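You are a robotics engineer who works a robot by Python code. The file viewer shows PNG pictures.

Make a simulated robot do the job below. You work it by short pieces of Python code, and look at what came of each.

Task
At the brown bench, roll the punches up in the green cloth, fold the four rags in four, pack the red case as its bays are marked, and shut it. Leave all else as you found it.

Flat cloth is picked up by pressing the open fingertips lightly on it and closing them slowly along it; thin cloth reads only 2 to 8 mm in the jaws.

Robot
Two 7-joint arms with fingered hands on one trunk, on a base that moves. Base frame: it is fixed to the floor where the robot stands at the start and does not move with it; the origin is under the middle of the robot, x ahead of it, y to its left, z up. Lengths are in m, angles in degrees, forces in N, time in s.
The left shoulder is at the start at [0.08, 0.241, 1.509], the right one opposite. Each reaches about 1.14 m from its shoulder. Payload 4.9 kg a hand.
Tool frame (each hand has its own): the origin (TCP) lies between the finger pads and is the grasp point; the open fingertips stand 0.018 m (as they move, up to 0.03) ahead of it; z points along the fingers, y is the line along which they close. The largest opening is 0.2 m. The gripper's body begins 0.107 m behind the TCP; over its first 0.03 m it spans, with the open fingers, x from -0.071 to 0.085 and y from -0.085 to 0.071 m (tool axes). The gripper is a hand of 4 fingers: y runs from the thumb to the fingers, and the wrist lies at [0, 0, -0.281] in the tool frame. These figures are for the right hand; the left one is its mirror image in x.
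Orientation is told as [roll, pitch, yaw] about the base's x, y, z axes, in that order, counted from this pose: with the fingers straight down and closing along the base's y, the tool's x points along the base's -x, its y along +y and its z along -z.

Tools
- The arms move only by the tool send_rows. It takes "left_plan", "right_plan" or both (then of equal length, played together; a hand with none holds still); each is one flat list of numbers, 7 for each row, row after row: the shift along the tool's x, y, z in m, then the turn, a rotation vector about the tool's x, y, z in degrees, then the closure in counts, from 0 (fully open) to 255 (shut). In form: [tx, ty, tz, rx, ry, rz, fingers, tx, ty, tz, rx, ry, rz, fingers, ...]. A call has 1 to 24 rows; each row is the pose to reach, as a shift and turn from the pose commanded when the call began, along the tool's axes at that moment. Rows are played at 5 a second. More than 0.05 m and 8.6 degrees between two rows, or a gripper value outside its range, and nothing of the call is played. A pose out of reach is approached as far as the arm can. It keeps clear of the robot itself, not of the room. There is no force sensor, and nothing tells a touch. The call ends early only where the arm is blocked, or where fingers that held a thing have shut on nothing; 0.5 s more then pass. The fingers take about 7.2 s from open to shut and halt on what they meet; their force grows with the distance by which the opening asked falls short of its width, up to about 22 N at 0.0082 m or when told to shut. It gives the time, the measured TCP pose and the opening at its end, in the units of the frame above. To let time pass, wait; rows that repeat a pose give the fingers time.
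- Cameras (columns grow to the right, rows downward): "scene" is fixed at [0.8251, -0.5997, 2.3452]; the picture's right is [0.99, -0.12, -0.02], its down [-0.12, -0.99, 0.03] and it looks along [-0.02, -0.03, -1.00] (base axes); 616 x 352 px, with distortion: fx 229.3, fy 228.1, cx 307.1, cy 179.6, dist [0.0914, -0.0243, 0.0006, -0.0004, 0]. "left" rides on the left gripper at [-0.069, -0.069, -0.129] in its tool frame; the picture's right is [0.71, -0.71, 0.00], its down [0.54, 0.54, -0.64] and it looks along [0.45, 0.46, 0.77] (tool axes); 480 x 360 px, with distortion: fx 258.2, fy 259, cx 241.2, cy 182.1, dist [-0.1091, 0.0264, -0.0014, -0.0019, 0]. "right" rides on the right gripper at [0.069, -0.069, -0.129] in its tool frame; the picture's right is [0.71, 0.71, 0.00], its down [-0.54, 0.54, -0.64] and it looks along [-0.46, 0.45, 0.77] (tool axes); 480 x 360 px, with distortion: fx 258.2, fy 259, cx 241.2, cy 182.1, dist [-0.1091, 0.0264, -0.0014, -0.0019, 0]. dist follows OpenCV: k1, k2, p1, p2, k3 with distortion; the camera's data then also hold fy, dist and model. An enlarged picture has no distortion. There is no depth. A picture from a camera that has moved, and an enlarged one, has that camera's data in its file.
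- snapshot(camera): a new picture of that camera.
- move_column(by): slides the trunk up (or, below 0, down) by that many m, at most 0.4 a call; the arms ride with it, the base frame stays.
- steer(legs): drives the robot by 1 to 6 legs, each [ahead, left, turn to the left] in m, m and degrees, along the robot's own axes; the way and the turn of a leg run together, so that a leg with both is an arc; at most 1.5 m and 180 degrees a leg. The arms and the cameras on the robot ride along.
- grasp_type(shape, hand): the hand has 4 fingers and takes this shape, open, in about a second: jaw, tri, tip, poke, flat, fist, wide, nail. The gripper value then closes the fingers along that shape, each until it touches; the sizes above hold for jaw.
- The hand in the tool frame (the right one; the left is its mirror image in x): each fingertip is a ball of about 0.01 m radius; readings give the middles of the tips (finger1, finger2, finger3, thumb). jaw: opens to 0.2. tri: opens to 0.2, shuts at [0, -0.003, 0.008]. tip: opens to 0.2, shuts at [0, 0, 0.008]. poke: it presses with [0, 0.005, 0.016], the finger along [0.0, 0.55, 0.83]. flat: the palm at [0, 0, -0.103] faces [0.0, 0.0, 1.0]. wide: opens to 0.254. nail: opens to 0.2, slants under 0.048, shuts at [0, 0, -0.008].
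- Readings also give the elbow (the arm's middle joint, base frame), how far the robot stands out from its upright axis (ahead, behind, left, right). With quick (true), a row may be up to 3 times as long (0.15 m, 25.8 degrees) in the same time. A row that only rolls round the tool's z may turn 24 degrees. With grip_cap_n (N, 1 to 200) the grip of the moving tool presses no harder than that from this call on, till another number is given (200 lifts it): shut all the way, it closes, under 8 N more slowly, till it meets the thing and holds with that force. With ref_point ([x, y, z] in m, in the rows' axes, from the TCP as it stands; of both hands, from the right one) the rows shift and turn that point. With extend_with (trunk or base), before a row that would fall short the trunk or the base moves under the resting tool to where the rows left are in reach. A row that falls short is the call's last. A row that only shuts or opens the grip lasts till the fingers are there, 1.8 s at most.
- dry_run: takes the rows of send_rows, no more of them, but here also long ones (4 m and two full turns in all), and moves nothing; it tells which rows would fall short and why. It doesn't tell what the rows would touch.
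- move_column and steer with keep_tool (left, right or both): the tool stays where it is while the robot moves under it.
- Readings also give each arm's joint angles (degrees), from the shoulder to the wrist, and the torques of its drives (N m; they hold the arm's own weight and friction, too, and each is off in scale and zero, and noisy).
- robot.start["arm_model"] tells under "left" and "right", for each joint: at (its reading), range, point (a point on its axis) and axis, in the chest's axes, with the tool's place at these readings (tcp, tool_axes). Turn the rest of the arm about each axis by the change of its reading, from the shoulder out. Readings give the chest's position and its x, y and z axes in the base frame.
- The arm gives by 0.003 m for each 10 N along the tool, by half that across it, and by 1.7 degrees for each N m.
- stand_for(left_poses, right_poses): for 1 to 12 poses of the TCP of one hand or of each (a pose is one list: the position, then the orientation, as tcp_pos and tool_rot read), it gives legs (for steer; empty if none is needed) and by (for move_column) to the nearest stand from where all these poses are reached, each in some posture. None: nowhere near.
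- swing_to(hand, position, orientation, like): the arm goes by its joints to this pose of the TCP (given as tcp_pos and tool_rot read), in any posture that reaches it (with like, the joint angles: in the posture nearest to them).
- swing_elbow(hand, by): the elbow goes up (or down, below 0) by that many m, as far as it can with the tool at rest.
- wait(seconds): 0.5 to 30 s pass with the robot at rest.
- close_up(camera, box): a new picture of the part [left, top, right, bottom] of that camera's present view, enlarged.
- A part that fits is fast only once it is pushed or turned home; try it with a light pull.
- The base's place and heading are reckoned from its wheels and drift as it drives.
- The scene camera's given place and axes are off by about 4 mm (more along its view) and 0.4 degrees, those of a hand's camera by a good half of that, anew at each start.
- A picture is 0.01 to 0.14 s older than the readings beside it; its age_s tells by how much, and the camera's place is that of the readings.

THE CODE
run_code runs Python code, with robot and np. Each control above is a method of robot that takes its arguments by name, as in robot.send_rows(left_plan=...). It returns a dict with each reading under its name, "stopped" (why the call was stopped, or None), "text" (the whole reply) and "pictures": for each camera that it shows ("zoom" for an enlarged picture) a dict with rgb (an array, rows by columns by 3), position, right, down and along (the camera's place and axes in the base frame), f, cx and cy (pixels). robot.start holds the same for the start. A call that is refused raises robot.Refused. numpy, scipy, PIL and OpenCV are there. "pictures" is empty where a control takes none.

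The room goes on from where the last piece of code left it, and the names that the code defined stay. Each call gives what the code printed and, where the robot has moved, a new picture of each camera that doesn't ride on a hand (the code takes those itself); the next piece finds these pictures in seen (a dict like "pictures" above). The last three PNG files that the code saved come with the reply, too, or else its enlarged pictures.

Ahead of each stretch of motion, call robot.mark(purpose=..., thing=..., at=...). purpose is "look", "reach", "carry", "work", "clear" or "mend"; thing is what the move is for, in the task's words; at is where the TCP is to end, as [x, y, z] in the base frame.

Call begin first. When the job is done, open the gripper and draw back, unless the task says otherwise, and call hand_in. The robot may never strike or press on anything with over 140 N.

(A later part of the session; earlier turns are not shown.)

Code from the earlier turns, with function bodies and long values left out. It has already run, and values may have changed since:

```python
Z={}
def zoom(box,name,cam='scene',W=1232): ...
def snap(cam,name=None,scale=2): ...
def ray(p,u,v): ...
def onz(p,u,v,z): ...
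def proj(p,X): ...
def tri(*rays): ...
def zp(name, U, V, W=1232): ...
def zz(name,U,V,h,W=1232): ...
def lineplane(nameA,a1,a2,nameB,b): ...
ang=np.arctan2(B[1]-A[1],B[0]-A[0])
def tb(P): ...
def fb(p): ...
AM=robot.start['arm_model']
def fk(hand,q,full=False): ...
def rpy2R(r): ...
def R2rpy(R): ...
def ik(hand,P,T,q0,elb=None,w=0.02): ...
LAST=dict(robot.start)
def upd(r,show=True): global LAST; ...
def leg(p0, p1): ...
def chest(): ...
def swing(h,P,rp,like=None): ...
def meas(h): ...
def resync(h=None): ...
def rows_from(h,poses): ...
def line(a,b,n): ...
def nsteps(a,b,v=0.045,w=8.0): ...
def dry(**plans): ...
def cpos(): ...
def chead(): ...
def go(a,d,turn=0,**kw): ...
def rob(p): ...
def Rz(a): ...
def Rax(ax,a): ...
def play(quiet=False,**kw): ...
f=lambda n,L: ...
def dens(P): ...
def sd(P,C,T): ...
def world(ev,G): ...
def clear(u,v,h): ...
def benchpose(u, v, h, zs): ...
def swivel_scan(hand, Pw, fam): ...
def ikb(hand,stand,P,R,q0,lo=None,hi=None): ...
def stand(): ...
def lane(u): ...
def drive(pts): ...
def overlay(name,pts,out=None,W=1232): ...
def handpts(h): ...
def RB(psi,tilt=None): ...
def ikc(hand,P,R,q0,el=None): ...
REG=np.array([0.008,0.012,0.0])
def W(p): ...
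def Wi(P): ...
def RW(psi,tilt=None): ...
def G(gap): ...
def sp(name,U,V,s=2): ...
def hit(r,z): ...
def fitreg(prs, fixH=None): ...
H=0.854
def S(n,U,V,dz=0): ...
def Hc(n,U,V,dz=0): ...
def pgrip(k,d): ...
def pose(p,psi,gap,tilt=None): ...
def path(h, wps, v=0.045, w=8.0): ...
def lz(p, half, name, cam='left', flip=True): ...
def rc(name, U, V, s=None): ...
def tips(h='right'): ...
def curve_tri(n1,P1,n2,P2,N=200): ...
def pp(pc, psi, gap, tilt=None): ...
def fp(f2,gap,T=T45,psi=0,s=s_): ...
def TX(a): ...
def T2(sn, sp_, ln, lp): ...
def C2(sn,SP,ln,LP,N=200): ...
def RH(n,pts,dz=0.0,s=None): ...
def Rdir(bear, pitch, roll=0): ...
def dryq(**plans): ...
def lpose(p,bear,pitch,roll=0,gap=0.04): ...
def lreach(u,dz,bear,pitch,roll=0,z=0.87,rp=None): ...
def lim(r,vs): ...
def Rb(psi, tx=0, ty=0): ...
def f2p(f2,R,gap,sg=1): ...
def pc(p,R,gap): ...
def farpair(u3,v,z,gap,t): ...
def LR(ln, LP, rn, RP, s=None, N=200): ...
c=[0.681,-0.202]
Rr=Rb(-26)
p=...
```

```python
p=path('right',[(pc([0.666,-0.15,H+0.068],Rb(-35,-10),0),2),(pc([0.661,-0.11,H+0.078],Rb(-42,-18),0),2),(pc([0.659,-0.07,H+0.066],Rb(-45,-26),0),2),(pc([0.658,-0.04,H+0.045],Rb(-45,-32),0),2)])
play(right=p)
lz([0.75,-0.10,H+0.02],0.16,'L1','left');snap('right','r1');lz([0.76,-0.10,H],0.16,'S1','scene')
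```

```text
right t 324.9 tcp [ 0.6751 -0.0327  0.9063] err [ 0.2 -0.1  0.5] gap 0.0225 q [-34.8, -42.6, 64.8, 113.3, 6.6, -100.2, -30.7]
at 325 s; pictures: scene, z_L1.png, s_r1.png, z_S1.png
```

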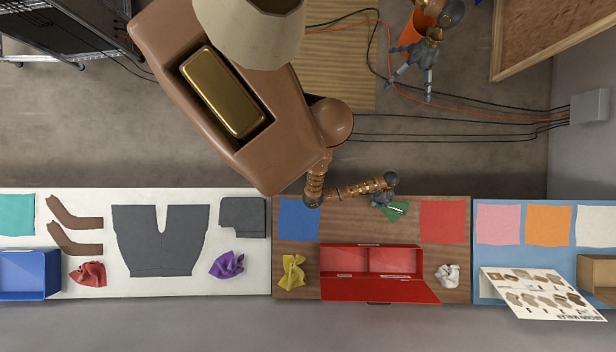

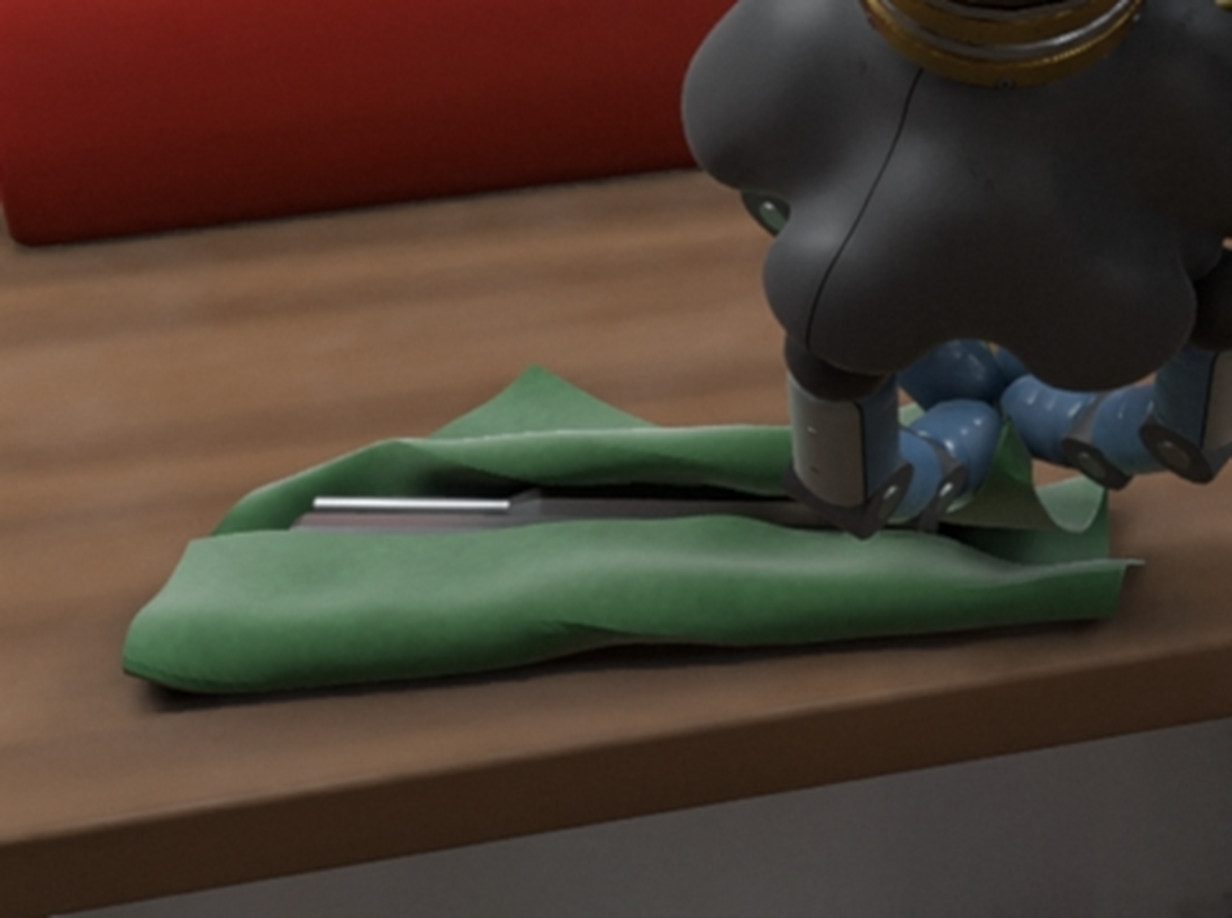

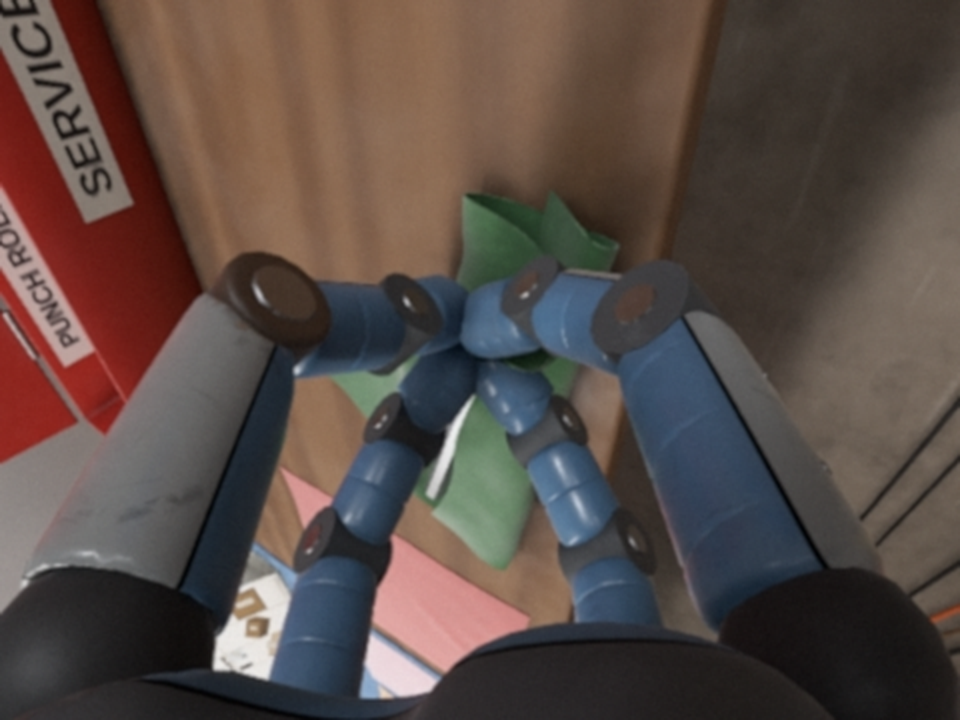

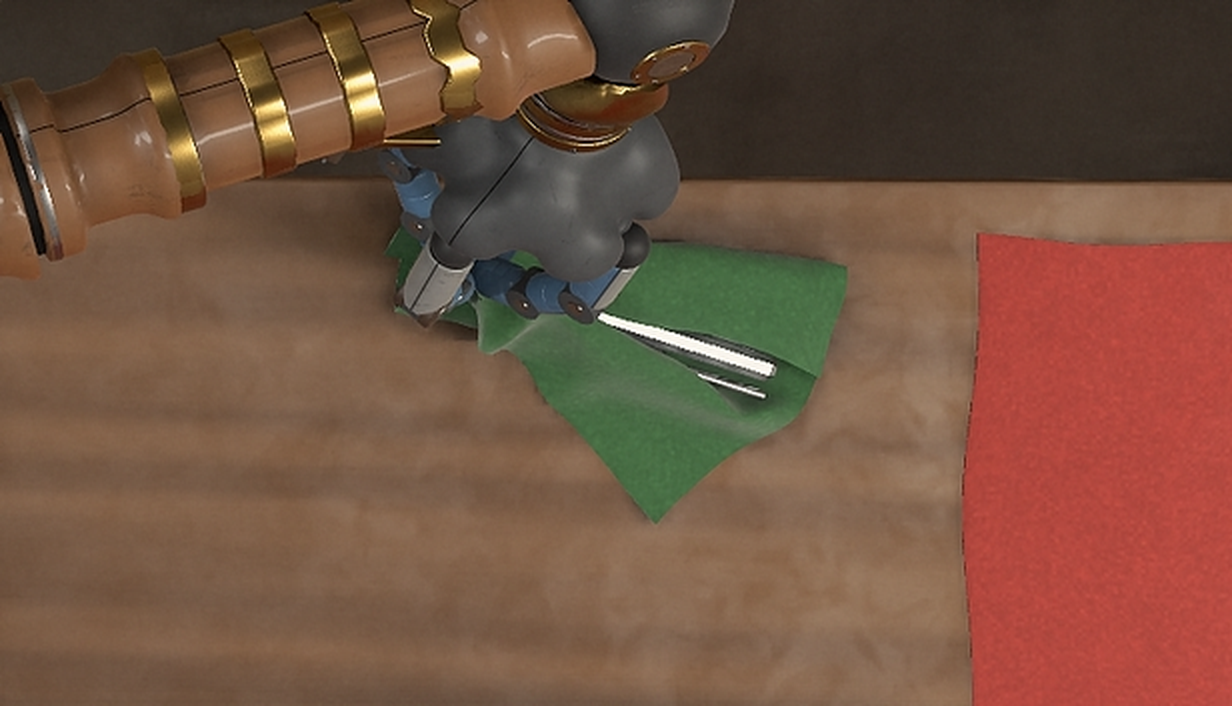

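```python
p=path('right',[(pc([0.678,-0.022,H+0.040],Rb(-55,-36),0),3),(pc([0.692,-0.002,H+0.020],Rb(-62,-42),0),3)])
print(dryq(right=p))
play(right=p)
lz([0.75,-0.08,H+0.02],0.16,'L1','left');snap('right','r1');lz([0.76,-0.08,H],0.16,'S1','scene')
```

```text
['every row is in reach', 'right fingertips at the last pose, as now bent (base frame): [[1.26, -0.789, 0.874], [1.278, -0.794, 0.875], [1.271, -0.803, 0.885], [1.253, -0.8, 0.881]]']
right t 326.6 tcp [0.7087 0.0059 0.8808] err [-0.2 -0.6  0.9] gap 0.0222 q [-40.9, -33.4, 64.3, 106.3, -10.4, -103.2, -13.1]
at 327 s; pictures: scene, z_L1.png, s_r1.png, z_S1.png
```

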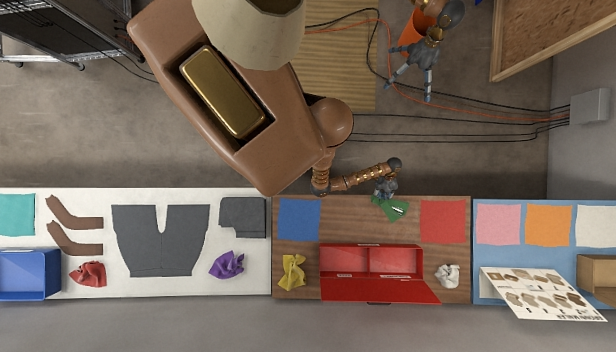

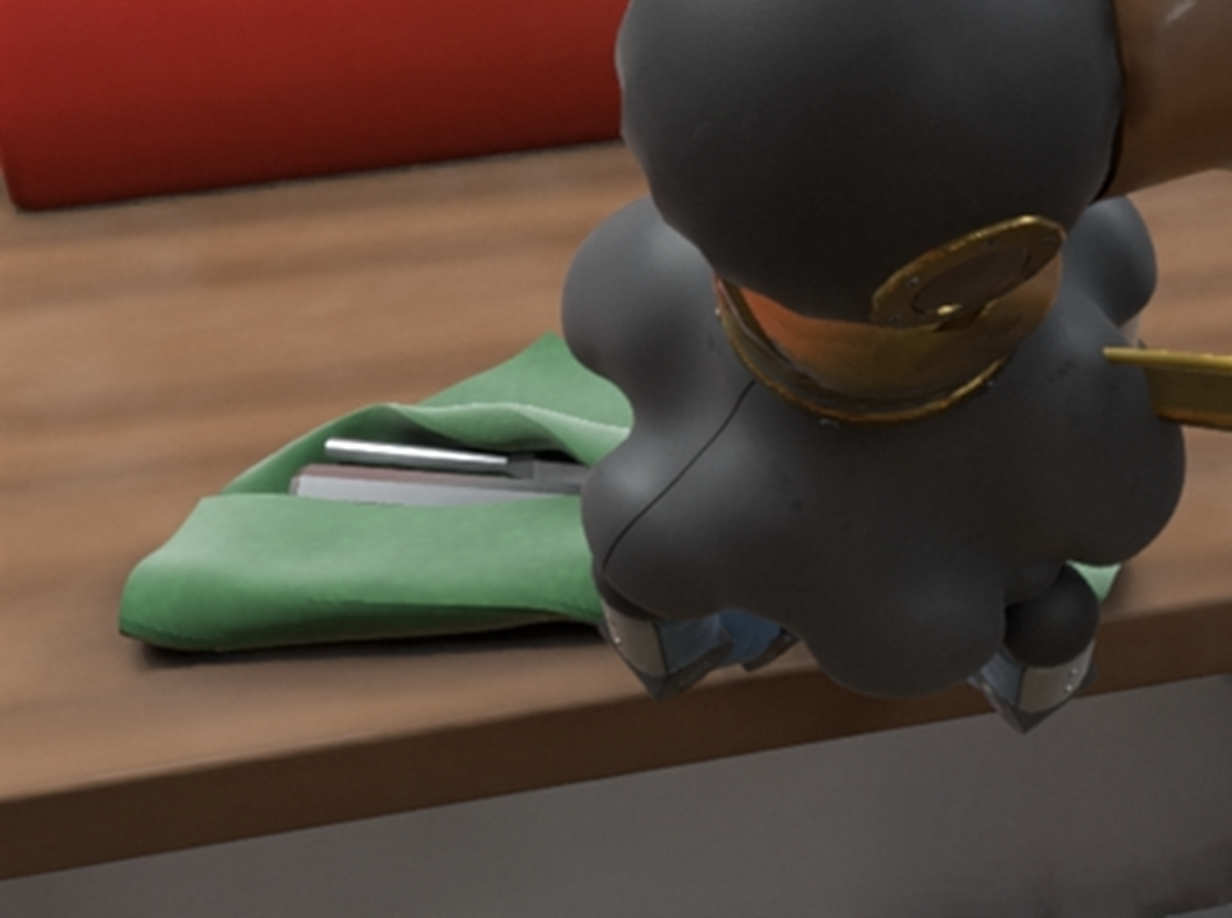

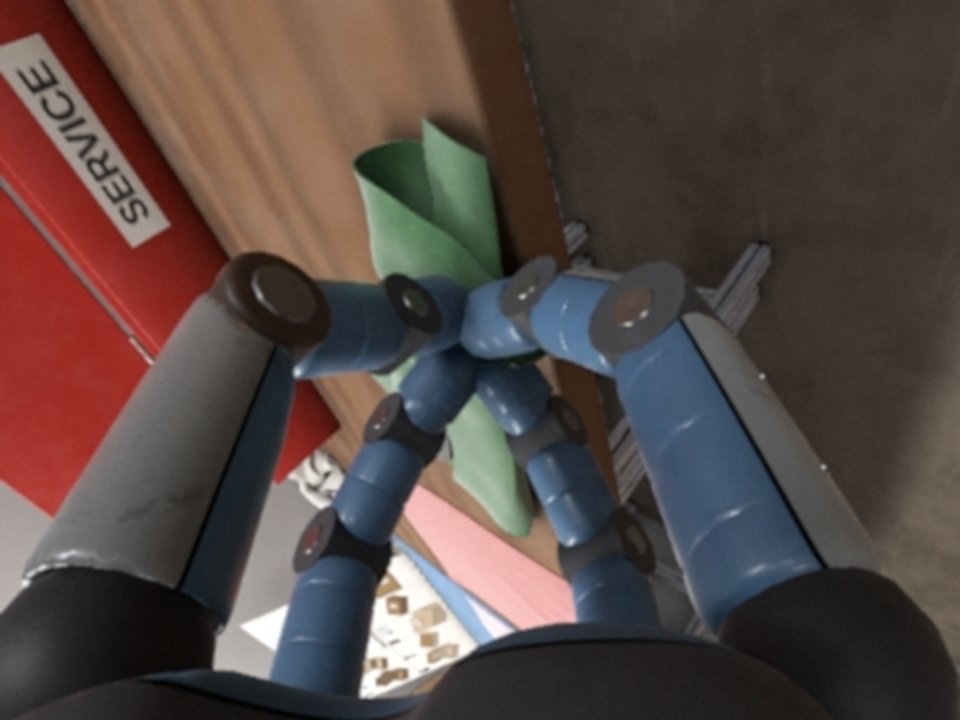

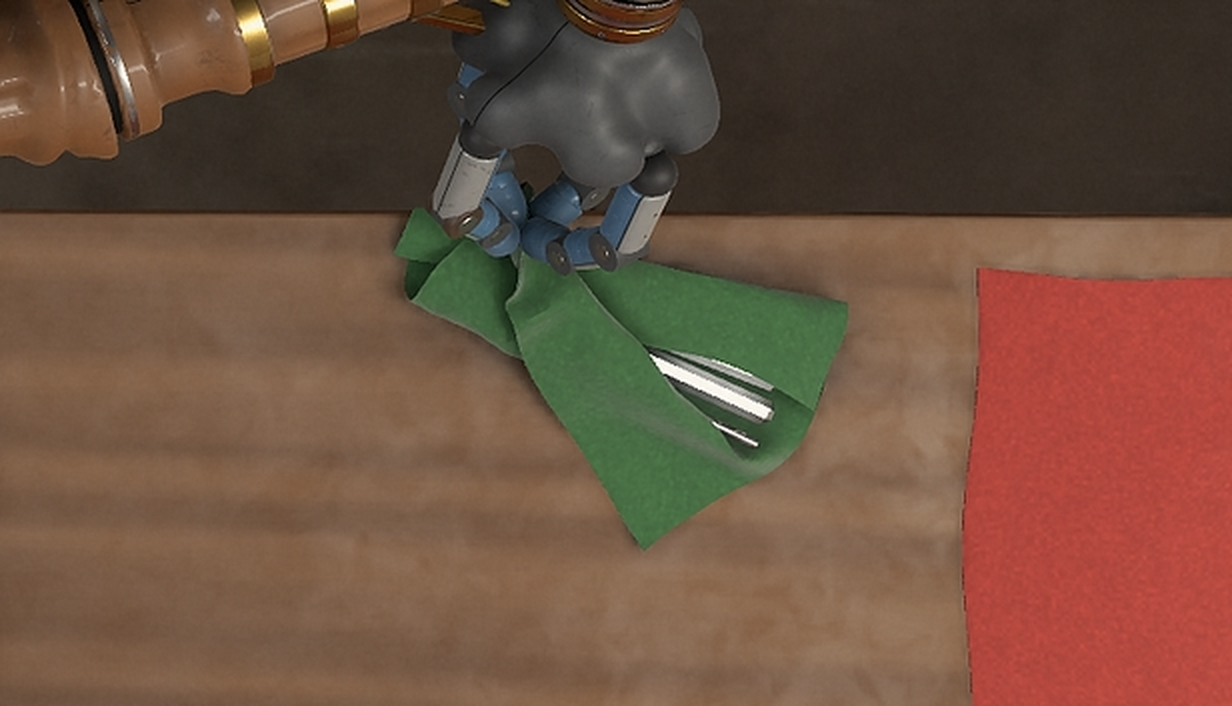

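```python
robot.mark(purpose='clear',thing='green cloth',at=W([0.73,-0.02,H+0.09]).tolist())
p=path('right',[(pc([0.692,0.000,H+0.022],Rb(-62,-42),0.036),7),(pc([0.695,0.012,H+0.06],Rb(-62,-34),0.05),3),pc([0.79,-0.09,H+0.085],Rb(-68,0),0.09)])
play(right=p)
lz([0.75,-0.08,H+0.02],0.16,'L1','left');snap('right','r1');lz([0.76,-0.08,H],0.16,'S1','scene')
```

```text
right t 331.0 tcp [ 0.808  -0.0867  0.9472] err [ 1.1 -0.1  0.2] gap 0.09 q [-60.8, -41.1, 112.5, 85.9, 38.4, -101.4, -32.3]
at 331 s; pictures: scene, z_L1.png, s_r1.png, z_S1.png
```

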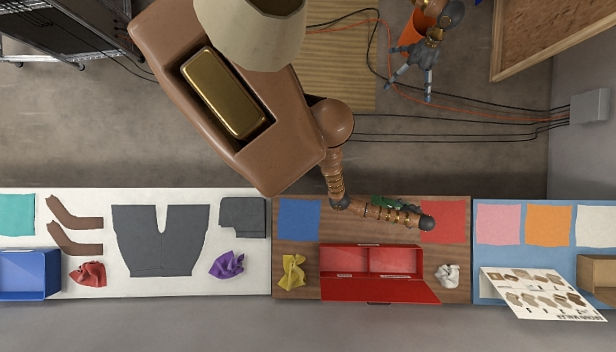

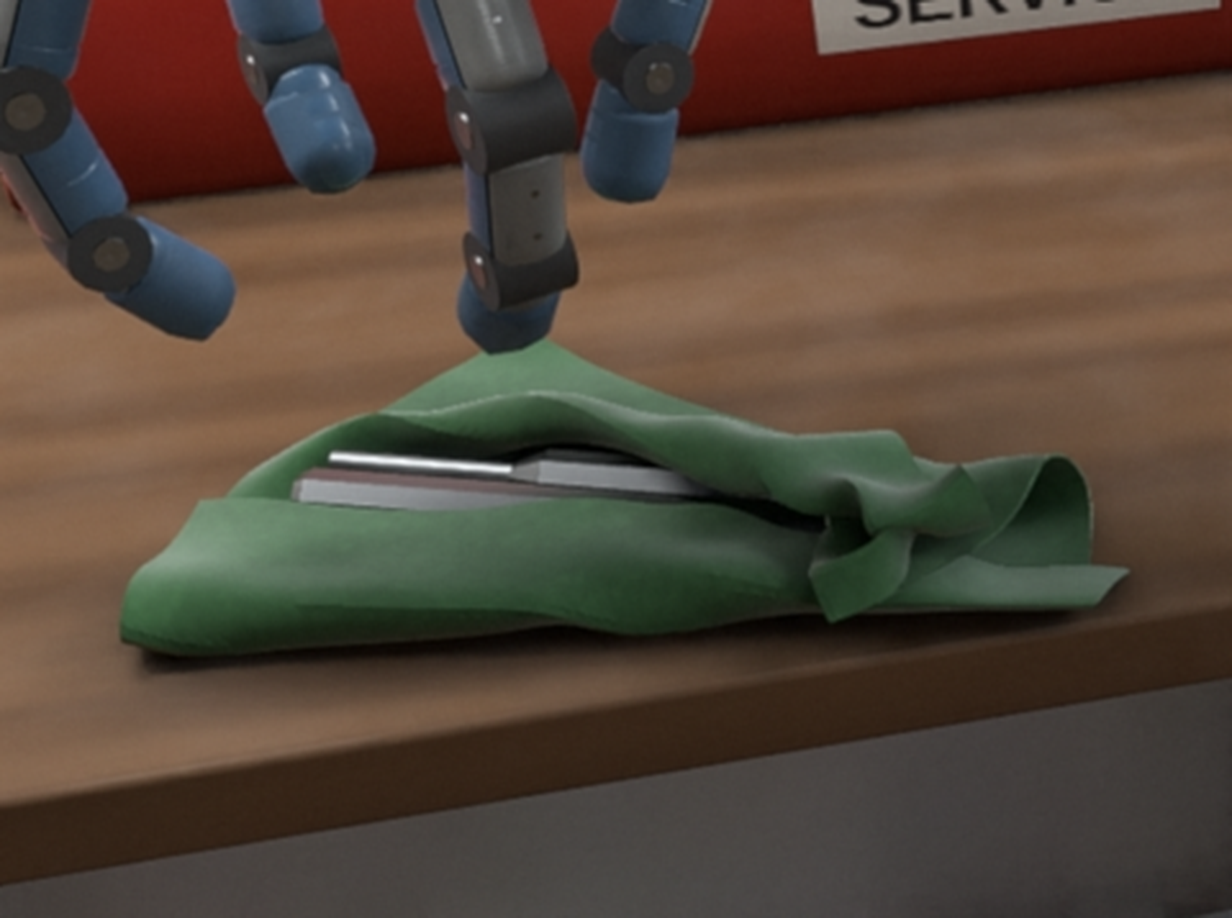

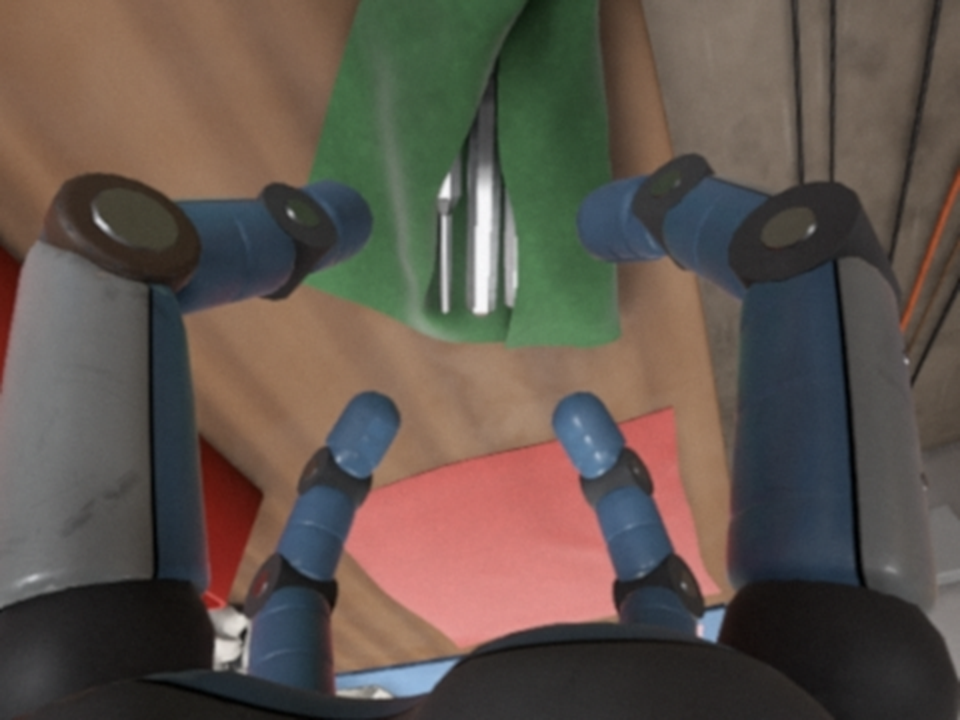

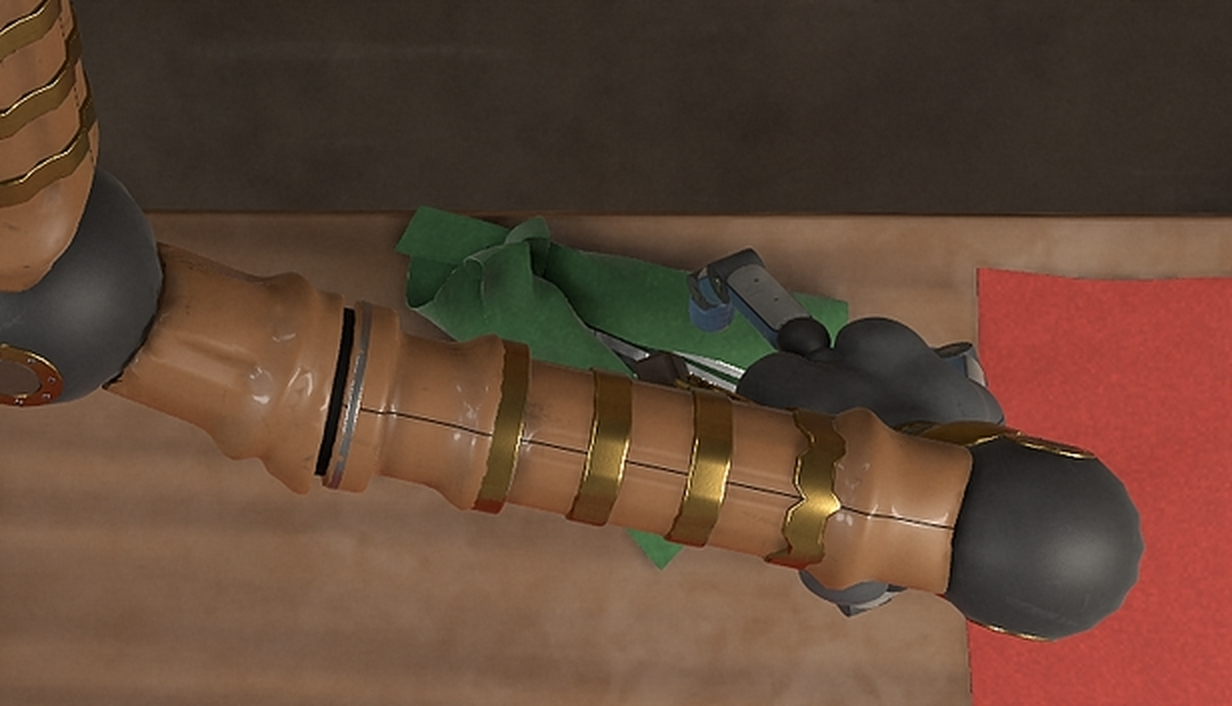

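```python
RH('r1',[(446,312,.007),(444,205,.007),(482,312,.007),(484,120,.007),(511,303,.007),(600,10,.01),(606,150,.01),(620,335,.01),(507,345,.003),(500,150,.014),(497,60,.014),(305,283,.001),(330,100,.003),(358,5,.01),(425,325,.003),(435,250,.02),(465,140,.025),(490,65,.025)],s=2);
for n,p in dict(f1corner=((396,248),(1128,571)),f1fold=((420,207),(1095,605)),knot=((542,217),(835,622)),farfold=((410,300),(1058,456))).items():
    print(n,end=' ');T2('S1',p[0],'L1',p[1])
lz([0.68,-0.03,H+0.01],0.07,'L2','left')
```

```text
(446, 312, 0.007) [ 0.8263 -0.1239]
(444, 205, 0.007) [ 0.7756 -0.101 ]
(482, 312, 0.007) [ 0.8332 -0.1074]
(484, 120, 0.007) [ 0.7496 -0.0713]
(511, 303, 0.007) [ 0.8339 -0.0921]
(600, 10, 0.01) [ 0.7295 -0.0185]
(606, 150, 0.01) [ 0.7782 -0.0298]
(620, 335, 0.01) [ 0.8716 -0.0466]
(507, 345, 0.003) [ 0.8603 -0.1042]
(500, 150, 0.014) [ 0.761  -0.0693]
(497, 60, 0.014) [ 0.7305 -0.0582]
(305, 283, 0.001) [ 0.7867 -0.1832]
(330, 100, 0.003) [ 0.7193 -0.1247]
(358, 5, 0.01) [ 0.6954 -0.0964]
(425, 325, 0.003) [ 0.8317 -0.1388]
(435, 250, 0.02) [ 0.7879 -0.1103]
(465, 140, 0.025) [ 0.7494 -0.0789]
(490, 65, 0.025) [ 0.7294 -0.0607]
f1corner [ 0.6306 -0.0193 -0.0006] 0.0012
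f1fold [0.642  0.0035 0.0056] 0.0008
knot [ 0.7055 -0.0011  0.01  ] 0.0016
farfold [ 0.6382 -0.0466  0.0181] 0.0035
at 331 s; pictures: z_L2.png
```

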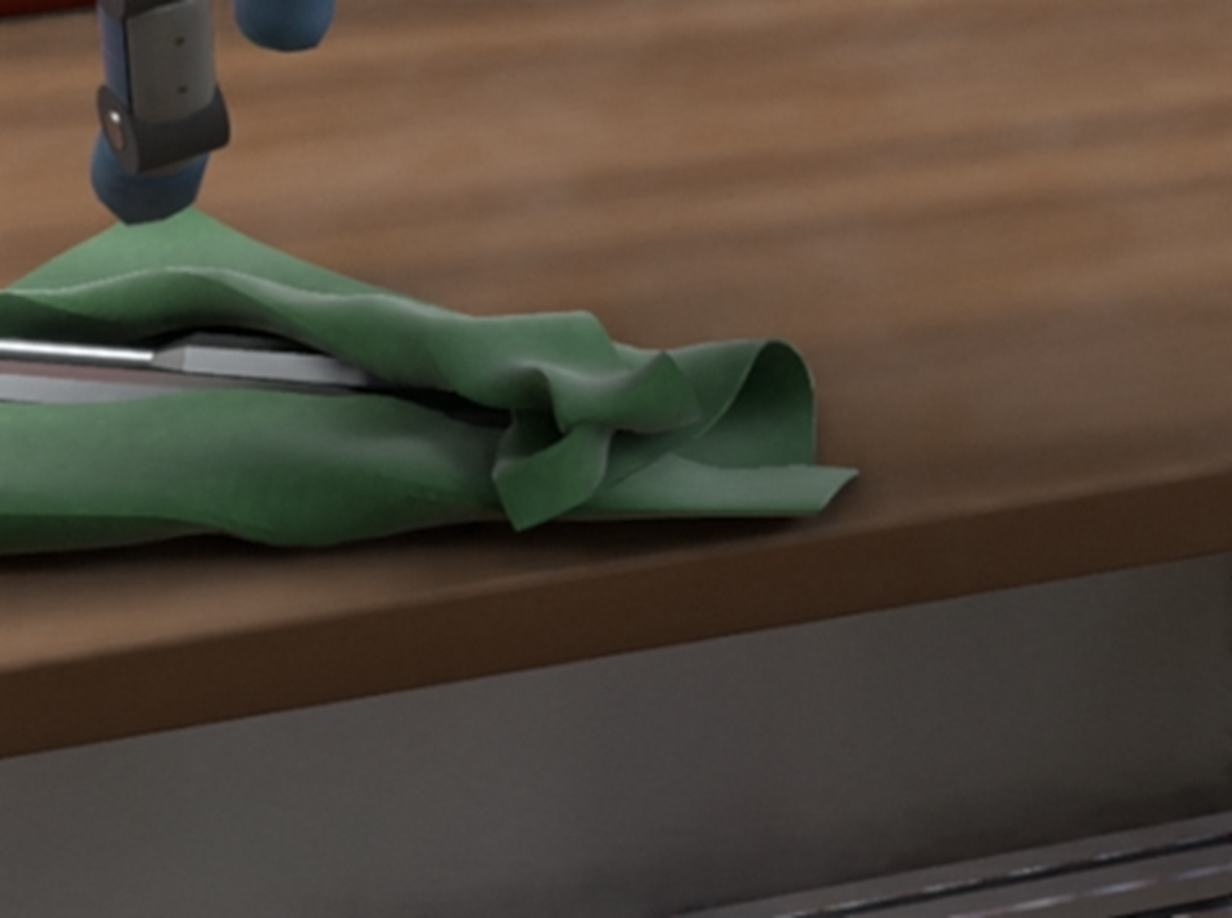

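```python
LR('L1',[(200,498),(180,532),(140,565),(126,585),(120,610),(122,640)],'r1',[(507,345),(530,346),(560,346),(590,346),(610,342),(620,333)],s=2);
LR('L1',[(228,495),(290,440),(380,414),(470,408),(540,392),(640,412),(720,440),(780,480)],'r1',[(425,325),(430,290),(436,240),(440,190),(465,140),(490,65)],s=2);
zoom([190,90,350,210],'r2','right')
```

```text
(507, 345) [ 0.8571 -0.1032  0.0073] 0.0 [192. 512.]
(530, 346) [ 0.8777 -0.0961 -0.0129] 0.0 [121. 605.]
(560, 346) [ 0.8665 -0.0774  0.0099] 0.0 [144. 562.]
(590, 346) [ 0.8694 -0.0626  0.0131] 0.0004 [126. 585.]
(610, 342) [ 0.8622 -0.0524  0.0244] 0.0 [143. 562.]
(620, 333) [ 0.8695 -0.0463  0.0111] 0.0 [121. 626.]
(425, 325) [ 0.8297 -0.1374  0.0063] 0.0 [308. 435.]
(430, 290) [ 0.8062 -0.1219  0.0178] 0.0 [393. 413.]
(436, 240) [ 0.7818 -0.1065  0.025 ] 0.0001 [485. 405.]
(440, 190) [ 0.7614 -0.0944  0.0306] 0.0001 [564. 397.]
(465, 140) [ 0.7471 -0.0776  0.0341] 0.0001 [623. 409.]
(490, 65) [ 0.7283 -0.0603  0.0332] 0.0001 [703. 434.]
r2 {'f': 749.9, 'cx': 151.7, 'cy': 275.4} (358, 480, 3)
at 331 s; pictures: z_r2.png
```

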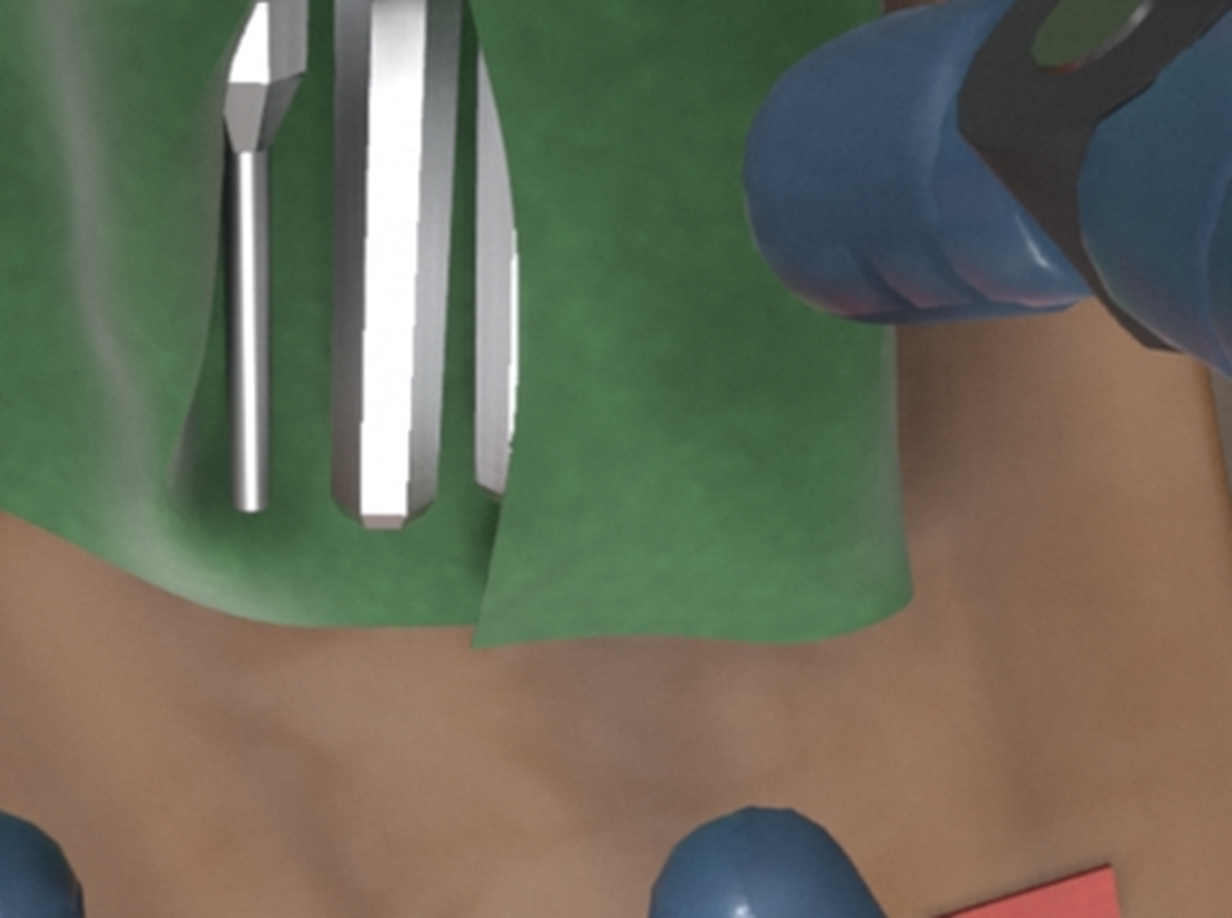

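```python
def Rj(bear,pitch,roll):
    return Rdir(bear,pitch,roll)
def emul(ps,us,dz):
    s0=stand();s1=lane(us);Rm=Rz(s0[2]-s1[2]);o0=W([s0[0],s0[1],0]);o1=W([s1[0],s1[1],0])
    return [[o0+Rm@(P-o1)+[0,0,dz],Rm@R,g] for P,R,g in ps]
def short(t):return [x[:150] for x in t if 'fingertips' not in x]
def foldpath(uL,uR,vend,peak,bl=-80,rl=45,rr=45,pl=(45,45,50),pr=(45,60,90)):
    L=[];Rr=[]
    for v,z,k in [(0.12,0.12,0),(0.03,-0.01,0),(0.012,0.005,0),(0.0,0.06,0),(vend*0.4,peak,1),(vend*0.75,peak*0.75,1),(vend,0.035,2),(vend-0.015,0.08,2)]:
        L.append(pc([uL,v,H+z],Rj(bl,pl[k],rl),0.02));Rr.append(pc([uR,v,H+z],Rj(-90,pr[k],rr),0.02))
    return L,Rr
print(stand(),(Rz(-np.degrees(ang))@Rj(-90,45,45)).round(2),(Rz(-np.degrees(ang))@Rb(-135,-45)).round(2),(Rz(-np.degrees(ang))@Rb(-45,-45)).round(2))
for us in (0.33,0.40,0.45):
  for dz in (0.06,0.12,0.18):
    L,Rr=foldpath(0.655,0.87,-0.17,0.13,rl=45,rr=-135)
    L=[pc([0.7,0.3,H+0.2],Rj(-60,45,45),0.02)]+L;Rr=[pc([0.9,0.0,H+0.15],Rj(-90,70,-135),0.02)]+Rr
    print(us,dz,short(dryq(left=emul(L,us,dz),right=emul(Rr,us,dz))))
```

```text
[ 0.0881  0.4436 39.13  ] [[ 0.71 -0.71  0.  ]
 [-0.5  -0.5  -0.71]
 [ 0.5   0.5  -0.71]] [[ 0.71  0.71  0.  ]
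 [ 0.5  -0.5  -0.71]
 [-0.5   0.5  -0.71]] [[-0.71  0.71  0.  ]
 [ 0.5   0.5  -0.71]
 [-0.5  -0.5  -0.71]]
0.33 0.06 ['right hand would fall short: row 2, 3 (row 2: joint 2, 6 at its end (1 is at the shoulder); short by 0.07 m and 14.0 degrees; another posture of the a']
0.33 0.12 ['right hand would fall short: row 2, 3, 5 (row 2: joint 2, 6 at its end (1 is at the shoulder); short by 0.113 m and 22.0 degrees; another posture of t']
0.33 0.18 ['left hand would fall short: row 6 (row 6: the arm would meet the other arm; short by 0.011 m and 0.0 degrees; no clear posture reaches the last pose f', 'right hand would fall short: row 1, 2, 3, 4, 5, 6 (row 1: joint 2, 6 at its end (1 is at the shoulder); short by 0.037 m and 3.0 degrees; another post']
0.4 0.06 ['right hand would fall short: row 2, 3 (row 2: joint 2, 6 at its end (1 is at the shoulder); short by 0.079 m and 15.0 degrees; another posture of the ']
0.4 0.12 ['right hand would fall short: row 2, 3, 4, 5 (row 2: joint 2, 6 at its end (1 is at the shoulder); short by 0.118 m and 23.0 degrees; another posture o']
0.4 0.18 ['left hand would fall short: row 6, 7 (row 6: the arm would meet the other arm; short by 0.024 m and 0.0 degrees; the last pose is in reach with the tr', 'right hand would fall short: row 1, 2, 3, 4, 5, 6 (row 1: joint 2, 6 at its end (1 is at the shoulder); short by 0.044 m and 4.0 degrees; another post']
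0.45 0.06 ['right hand would fall short: row 2, 3 (row 2: joint 4, 6 at its end (1 is at the shoulder); short by 0.105 m and 20.0 degrees; another posture of the ']
0.45 0.12 ['left hand would fall short: row 6, 8 (row 6: the arm would meet the other arm; short by 0.008 m and 0.0 degrees; another posture of the arm reaches th', 'right hand would fall short: row 1, 2, 3, 4, 5, 6 (row 1: joint 4, 6 at its end (1 is at the shoulder); short by 0.007 m and 1.0 degrees; another post']
0.45 0.18 ['left hand would fall short: row 1, 6, 7, 8 (row 1: joint 4 at its end (1 is at the shoulder); short by 0.025 m and 3.0 degrees; another posture of the', 'right hand would fall short: row 1, 2, 3, 4, 5, 6, 7 (row 1: joint 2, 6 at its end (1 is at the shoulder); short by 0.044 m and 3.0 degrees; another p']
at 331 s; pictures: scene
```

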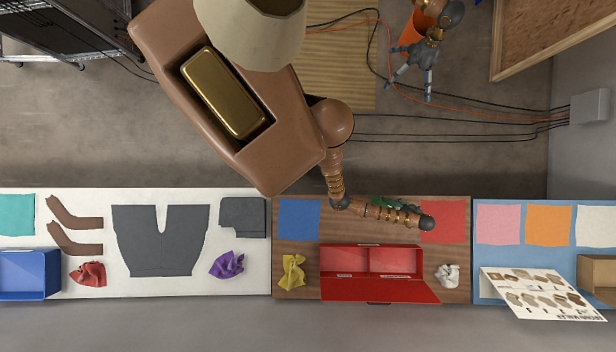

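```python
def track(h,ps,q0,el):
    q=np.array(q0,float);out=[]
    for P,R,g in ps:
        q,e,a,E=ikc(h,P,R,q,el);out.append((q.round(),round(e,3),round(a,1)))
    return out
def armpts(h,q):
    _,_,pts=fk(h,q,True);return np.r_[np.linspace(pts[1],pts[3],12),np.linspace(pts[3],pts[5],12)]
for us,dz in ((0.36,0.05),(0.40,0.10)):
  for rr in (-135,-45,45):
    L,Rr=foldpath(0.655,0.87,-0.17,0.13,rl=45,rr=rr)
    el=emul([[W([us+0.58,0.12,1.5-dz]),np.eye(3),0]],us,dz)[0][0]
    T=track('right',emul(Rr,us,dz),[45,80,-10,100,0,-40,0],el)
    print(us,dz,rr);[print('  ',t) for t in T[1::2]]
  el=emul([[W([us+0.15,0.45,1.1-dz]),np.eye(3),0]],us,dz)[0][0]
  for rl in (45,-45):
    T=track('left',emul(L if rl==45 else foldpath(0.655,0.87,-0.17,0.13,rl=-45)[0],us,dz),[-60,40,-55,70,40,-25,-10],el);print('left',rl);[print('  ',t) for t in T[1::2]]
```

```text
0.36 0.05 -135
   (array([ -60.,  -66.,   40.,  119.,   22., -106.,   20.]), np.float64(0.0), np.float64(0.0))
   (array([ -49.,  -66.,   47.,  127.,   18., -111.,    7.]), np.float64(0.0), np.float64(0.0))
   (array([-28., -66.,  66., 123.,  29., -94., -25.]), np.float64(0.0), np.float64(0.0))
   (array([-27., -66.,  80., 100.,  65., -85., -53.]), np.float64(0.0), np.float64(0.0))
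0.36 0.05 -45
   (array([ -60.,  -66.,   40.,  119.,   22., -106.,  110.]), np.float64(0.0), np.float64(0.0))
   (array([ -49.,  -66.,   47.,  127.,   18., -111.,   97.]), np.float64(0.0), np.float64(0.0))
   (array([-28., -66.,  66., 123.,  29., -94.,  65.]), np.float64(0.0), np.float64(0.0))
   (array([-27., -66.,  80., 100.,  65., -85.,  37.]), np.float64(0.0), np.float64(0.0))
0.36 0.05 45
   (array([ -38.,  -48.,   45.,  119.,   -2., -111.,  172.]), np.float64(0.0), np.float64(0.0))
   (array([ -39.,  -56.,   50.,  127.,    6., -114.,  172.]), np.float64(0.0), np.float64(0.0))
   (array([-28., -66.,  66., 123.,  29., -94., 155.]), np.float64(0.0), np.float64(0.0))
   (array([-27., -66.,  80.,  99.,  65., -85., 127.]), np.float64(0.0), np.float64(0.0))
left 45
   (array([-49.,  22., -58.,  83.,  31., -52., -64.]), np.float64(0.0), np.float64(0.0))
   (array([-56.,  25., -52.,  87.,  30., -59., -59.]), np.float64(0.0), np.float64(0.0))
   (array([-78.,  38., -40.,  69.,  29., -55., -54.]), np.float64(0.0), np.float64(0.0))
   (array([-89.,  48., -34.,  48.,  31., -52., -55.]), np.float64(0.0), np.float64(0.0))
left -45
   (array([-54.,  19., -50.,  83.,  30., -54.,  22.]), np.float64(0.0), np.float64(0.0))
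   (array([-57.,  24., -50.,  87.,  29., -60.,  30.]), np.float64(0.0), np.float64(0.0))
   (array([-78.,  38., -39.,  69.,  29., -55.,  36.]), np.float64(0.0), np.float64(0.0))
   (array([-89.,  48., -34.,  48.,  31., -52.,  34.]), np.float64(0.0), np.float64(0.0))
0.4 0.1 -135
   (array([ -30.,  -50.,   42.,  129.,   -5., -115.,  -12.]), np.float64(0.0), np.float64(0.1))
   (array([ -39.,  -66.,   48.,  136.,   13., -115.,    0.]), np.float64(0.004), np.float64(1.0))
   (array([-20., -66.,  69., 131.,  30., -99., -30.]), np.float64(0.0), np.float64(0.0))
   (array([-21., -66.,  84., 106.,  66., -92., -55.]), np.float64(0.0), np.float64(0.0))
0.4 0.1 -45
   (array([ -30.,  -50.,   42.,  129.,   -5., -115.,   78.]), np.float64(0.0), np.float64(0.1))
   (array([ -39.,  -66.,   48.,  136.,   13., -115.,   90.]), np.float64(0.004), np.float64(1.0))
   (array([-20., -66.,  69., 131.,  30., -99.,  60.]), np.float64(0.0), np.float64(0.0))
   (array([-21., -66.,  84., 106.,  66., -92.,  35.]), np.float64(0.0), np.float64(0.0))
0.4 0.1 45
   (array([ -30.,  -50.,   42.,  129.,   -5., -115.,  168.]), np.float64(0.0), np.float64(0.1))
   (array([ -33.,  -61.,   48.,  137.,    7., -115.,  172.]), np.float64(0.007), np.float64(1.7))
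   (array([-20., -66.,  69., 131.,  30., -99., 150.]), np.float64(0.0), np.float64(0.0))
   (array([-21., -66.,  84., 106.,  66., -92., 125.]), np.float64(0.0), np.float64(0.0))
left 45
   (array([-44.,  21., -66.,  94.,  28., -58., -56.]), np.float64(0.0), np.float64(0.0))
   (array([-53.,  26., -59.,  97.,  28., -65., -51.]), np.float64(0.0), np.float64(0.0))
   (array([-77.,  37., -43.,  79.,  27., -62., -47.]), np.float64(0.0), np.float64(0.0))
   (array([-87.,  46., -37.,  61.,  28., -60., -48.]), np.float64(0.0), np.float64(0.0))
left -45
   (array([-48.,  18., -59.,  94.,  26., -60.,  30.]), np.float64(0.0), np.float64(0.0))
   (array([-53.,  25., -58.,  97.,  27., -65.,  39.]), np.float64(0.0), np.float64(0.0))
   (array([-77.,  37., -43.,  79.,  27., -62.,  43.]), np.float64(0.0), np.float64(0.0))
   (array([-87.,  46., -37.,  61.,  28., -60.,  42.]), np.float64(0.0), np.float64(0.0))
at 331 s; pictures: none, as the robot has not moved
```

```python
rng=np.random.default_rng(0)
def allsol(h,ps,n=60):
    P,R,_=ps;Cp,Ca=chest();rg=np.array(AM[h]['range']);out=[]
    for i in range(n):
        q0=rng.uniform(rg[:,0],rg[:,1]);q,e,a,pts=ik(h,Ca.T@(P-Cp),Ca.T@R,q0)
        if e<1e-3 and a<0.5:out.append((np.minimum(q-rg[:,0],rg[:,1]-q).min(),q,pts[3]))
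    return sorted(out,key=lambda x:-x[0])
us,dz=0.38,0.08
L,Rr=foldpath(0.655,0.87,-0.17,0.13,rl=45,rr=-135)
E=emul(Rr,us,dz)
for k in (1,4,6):
    print('row',k)
    S_=allsol('right',E[k],80);seen_=[]
    for m,q,el in S_:
        if all(np.abs(q[:3]-s[:3]).max()>30 for s in seen_):seen_.append(q);print('  ',round(m),q.round(),el.round(2))
```

```text
row 1
   22 [ 83. -24. -18. 125. 133.  82. 109.] [ 0.08 -0.08 -0.43]
   22 [ 48. -22.   5. 125. 139.  92. 119.] [-0.   -0.13 -0.43]
   11 [ -35.   49.  136.  125.  -53.  -46. -103.] [ 0.36 -0.07 -0.32]
   6 [ -11.  -35.   40.  125.  -22. -109.  -33.] [-0.14 -0.3  -0.38]
   4 [  -4.   72.  143.  125.  -21.  -20. -160.] [ 0.5  -0.22 -0.17]
   2 [-68.  31. 145. 125. -52. -69. -82.] [ 0.18 -0.05 -0.4 ]
   0 [ -55.  -66.   41.  125. -161.  110. -163.] [-0.12 -0.56 -0.2 ]
row 4
   12 [ 12.  68. 113. 135. 131.  63.  24.] [ 0.48 -0.35 -0.18]
   12 [ -9.  19. 101. 135. 144. 101.  64.] [ 0.23 -0.25 -0.43]
   5 [ -50.    3.  133.  135.  -26. -110. -100.] [ 0.11 -0.25 -0.45]
   4 [  92.   -2.  -10.  135.  -24. -111.  -98.] [ 0.09 -0.25 -0.45]
   3 [  32.   -3.   48.  135.  -22. -112.  -95.] [ 0.07 -0.26 -0.45]
   1 [ -20.  -50.   74.  135. -160.  114.  141.] [-0.21 -0.38 -0.29]
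   0 [ 42. 111. 141. 135. 164.  28. -44.] [ 0.39 -0.53  0.13]
row 6
   37 [ 51.  75. 110. 102. 110.  75.  18.] [ 0.33 -0.58 -0.13]
   16 [ -22.  -49.   91.  103. -130.   99.  118.] [-0.21 -0.39 -0.29]
   9 [  47.   41.   81.  102.  -42. -106. -142.] [ 0.26 -0.47 -0.33]
   0 [ 75. 106. 147. 102.  79.  33.  14.] [ 0.18 -0.65  0.09]
   0 [ -33.  -26.  122.  103.   24. -115.  -84.] [-0.07 -0.37 -0.39]
at 331 s; pictures: none, as the robot has not moved
```

```python
def foldpath(uL,uR,vend,peak,bl=-85,br=-85,rl=45,rr=-135,pl=(45,45,45),pr=(50,65,90),zend=0.05):
    L=[];Rr=[]
    for v,z,k in [(0.045,0.04,0),(0.035,-0.01,0),(0.012,0.005,0),(0.0,0.06,0),(vend*0.4,peak,1),(vend*0.75,peak*0.75,1),(vend,zend,2),(vend-0.015,0.09,2)]:
        L.append(pc([uL,v,H+z],Rj(bl,pl[k],rl),0.02));Rr.append(pc([uR,v,H+z],Rj(br,pr[k],rr),0.02))
    return L,Rr
for us in (0.30,0.34,0.38):
  for dz in (0.0,0.04):
   for br,p0 in ((-90,45),(-80,50),(-90,55)):
    L,Rr=foldpath(0.655,0.865,-0.15,0.13,br=br,pr=(p0,65,90))
    L=[pc([0.72,0.3,H+0.15],Rj(-60,45,45),0.02)]+L;Rr=[pc([0.9,-0.05,H+0.08],Rj(-90,70,-135),0.02)]+Rr
    print(us,dz,br,p0,[x[:110] for x in short(dryq(left=emul(L,us,dz),right=emul(Rr,us,dz)))])
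```

```text
0.3 0.0 -90 45 ['left hand would fall short: row 2, 5, 6, 7 (row 2: the arm would meet the other arm; short by 0.013 m and 1.0 ']
0.3 0.0 -80 50 ['every row is in reach']
0.3 0.0 -90 55 ['left hand would fall short: row 6, 7 (row 6: the arm would meet the other arm; short by 0.004 m and 0.0 degree']
0.3 0.04 -90 45 ['left hand would fall short: row 2 (row 2: the arm would meet the other arm; short by 0.059 m and 5.0 degrees; ']
0.3 0.04 -80 50 ['every row is in reach']
0.3 0.04 -90 55 ['left hand would fall short: row 5, 6, 7 (row 5: the arm would meet the other arm; short by 0.004 m and 0.0 deg']
0.34 0.0 -90 45 ['left hand would fall short: row 2, 5, 6, 7 (row 2: the arm would meet the other arm; short by 0.013 m and 1.0 ']
0.34 0.0 -80 50 ['every row is in reach']
0.34 0.0 -90 55 ['left hand would fall short: row 7 (row 7: the arm would meet the other arm; short by 0.044 m and 0.0 degrees; ']
0.34 0.04 -90 45 ['left hand would fall short: row 2 (row 2: the arm would meet the other arm; short by 0.062 m and 5.0 degrees; ']
0.34 0.04 -80 50 ['every row is in reach']
0.34 0.04 -90 55 ['left hand would fall short: row 6, 7 (row 6: the arm would meet the other arm; short by 0.084 m and 0.0 degree']
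0.38 0.0 -90 45 ['left hand would fall short: row 5, 6, 7 (row 5: the arm would meet the other arm; short by 0.048 m and 0.0 deg']
0.38 0.0 -80 50 ['every row is in reach']
0.38 0.0 -90 55 ['left hand would fall short: row 7 (row 7: the arm would meet the other arm; short by 0.057 m and 0.0 degrees; ']
0.38 0.04 -90 45 ['left hand would fall short: row 2, 5, 6, 7 (row 2: the arm would meet the other arm; short by 0.061 m and 5.0 ']
0.38 0.04 -80 50 ['every row is in reach']
0.38 0.04 -90 55 ['left hand would fall short: row 6, 7, 8 (row 6: the arm would meet the other arm; short by 0.07 m and 0.0 degr']
at 331 s; pictures: scene
```

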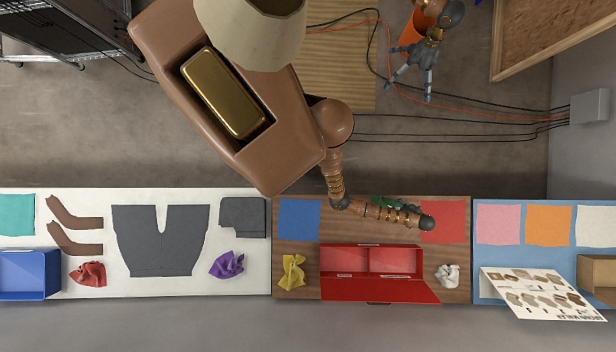

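```python
def drive(pts,keep=None):
    p=stand();legs=[]
    for q in pts:legs.append(leg(p,q));p=q
    t0=LAST['time_s'];r=upd(robot.steer(legs=legs,**({'keep_tool':keep} if keep else {})));resync();print(np.round(legs,3).tolist(),round(r['time_s']-t0,1),'stand',stand(),clear(*stand()),r['stopped']);return r
Z['r1old']=Z['r1'];REGold=list(REG)
robot.mark(purpose='reach',thing='near edge of the green cloth',at=W([0.79,-0.09,H+0.093]).tolist())
r=drive([lane(0.21),lane(0.34)],keep='right')
print(r['text'][r['text'].find('chest axes'):]);print(r['right_joint angles'],Wi(np.array(r['right_tcp_pos'])))
snap('right','r1');snap('left','l1')
```

```text
[[0.085, -0.088, 1.586], [0.091, -0.093, 1.352]] 5.9 stand [ 0.3399  0.4223 42.0225] [0.0756 0.0594 0.0599] None
chest axes: [[0.8174, 0.5761, -0.0025], [-0.5761, 0.8174, 0.0024], [0.0035, -0.0005, 1.0]]
[-4.4, -25.8, 87.6, 116.3, 28.3, -112.5, -51.8] [ 0.7914 -0.0898  0.9481]
at 337 s; pictures: scene, s_r1.png, s_l1.png
```

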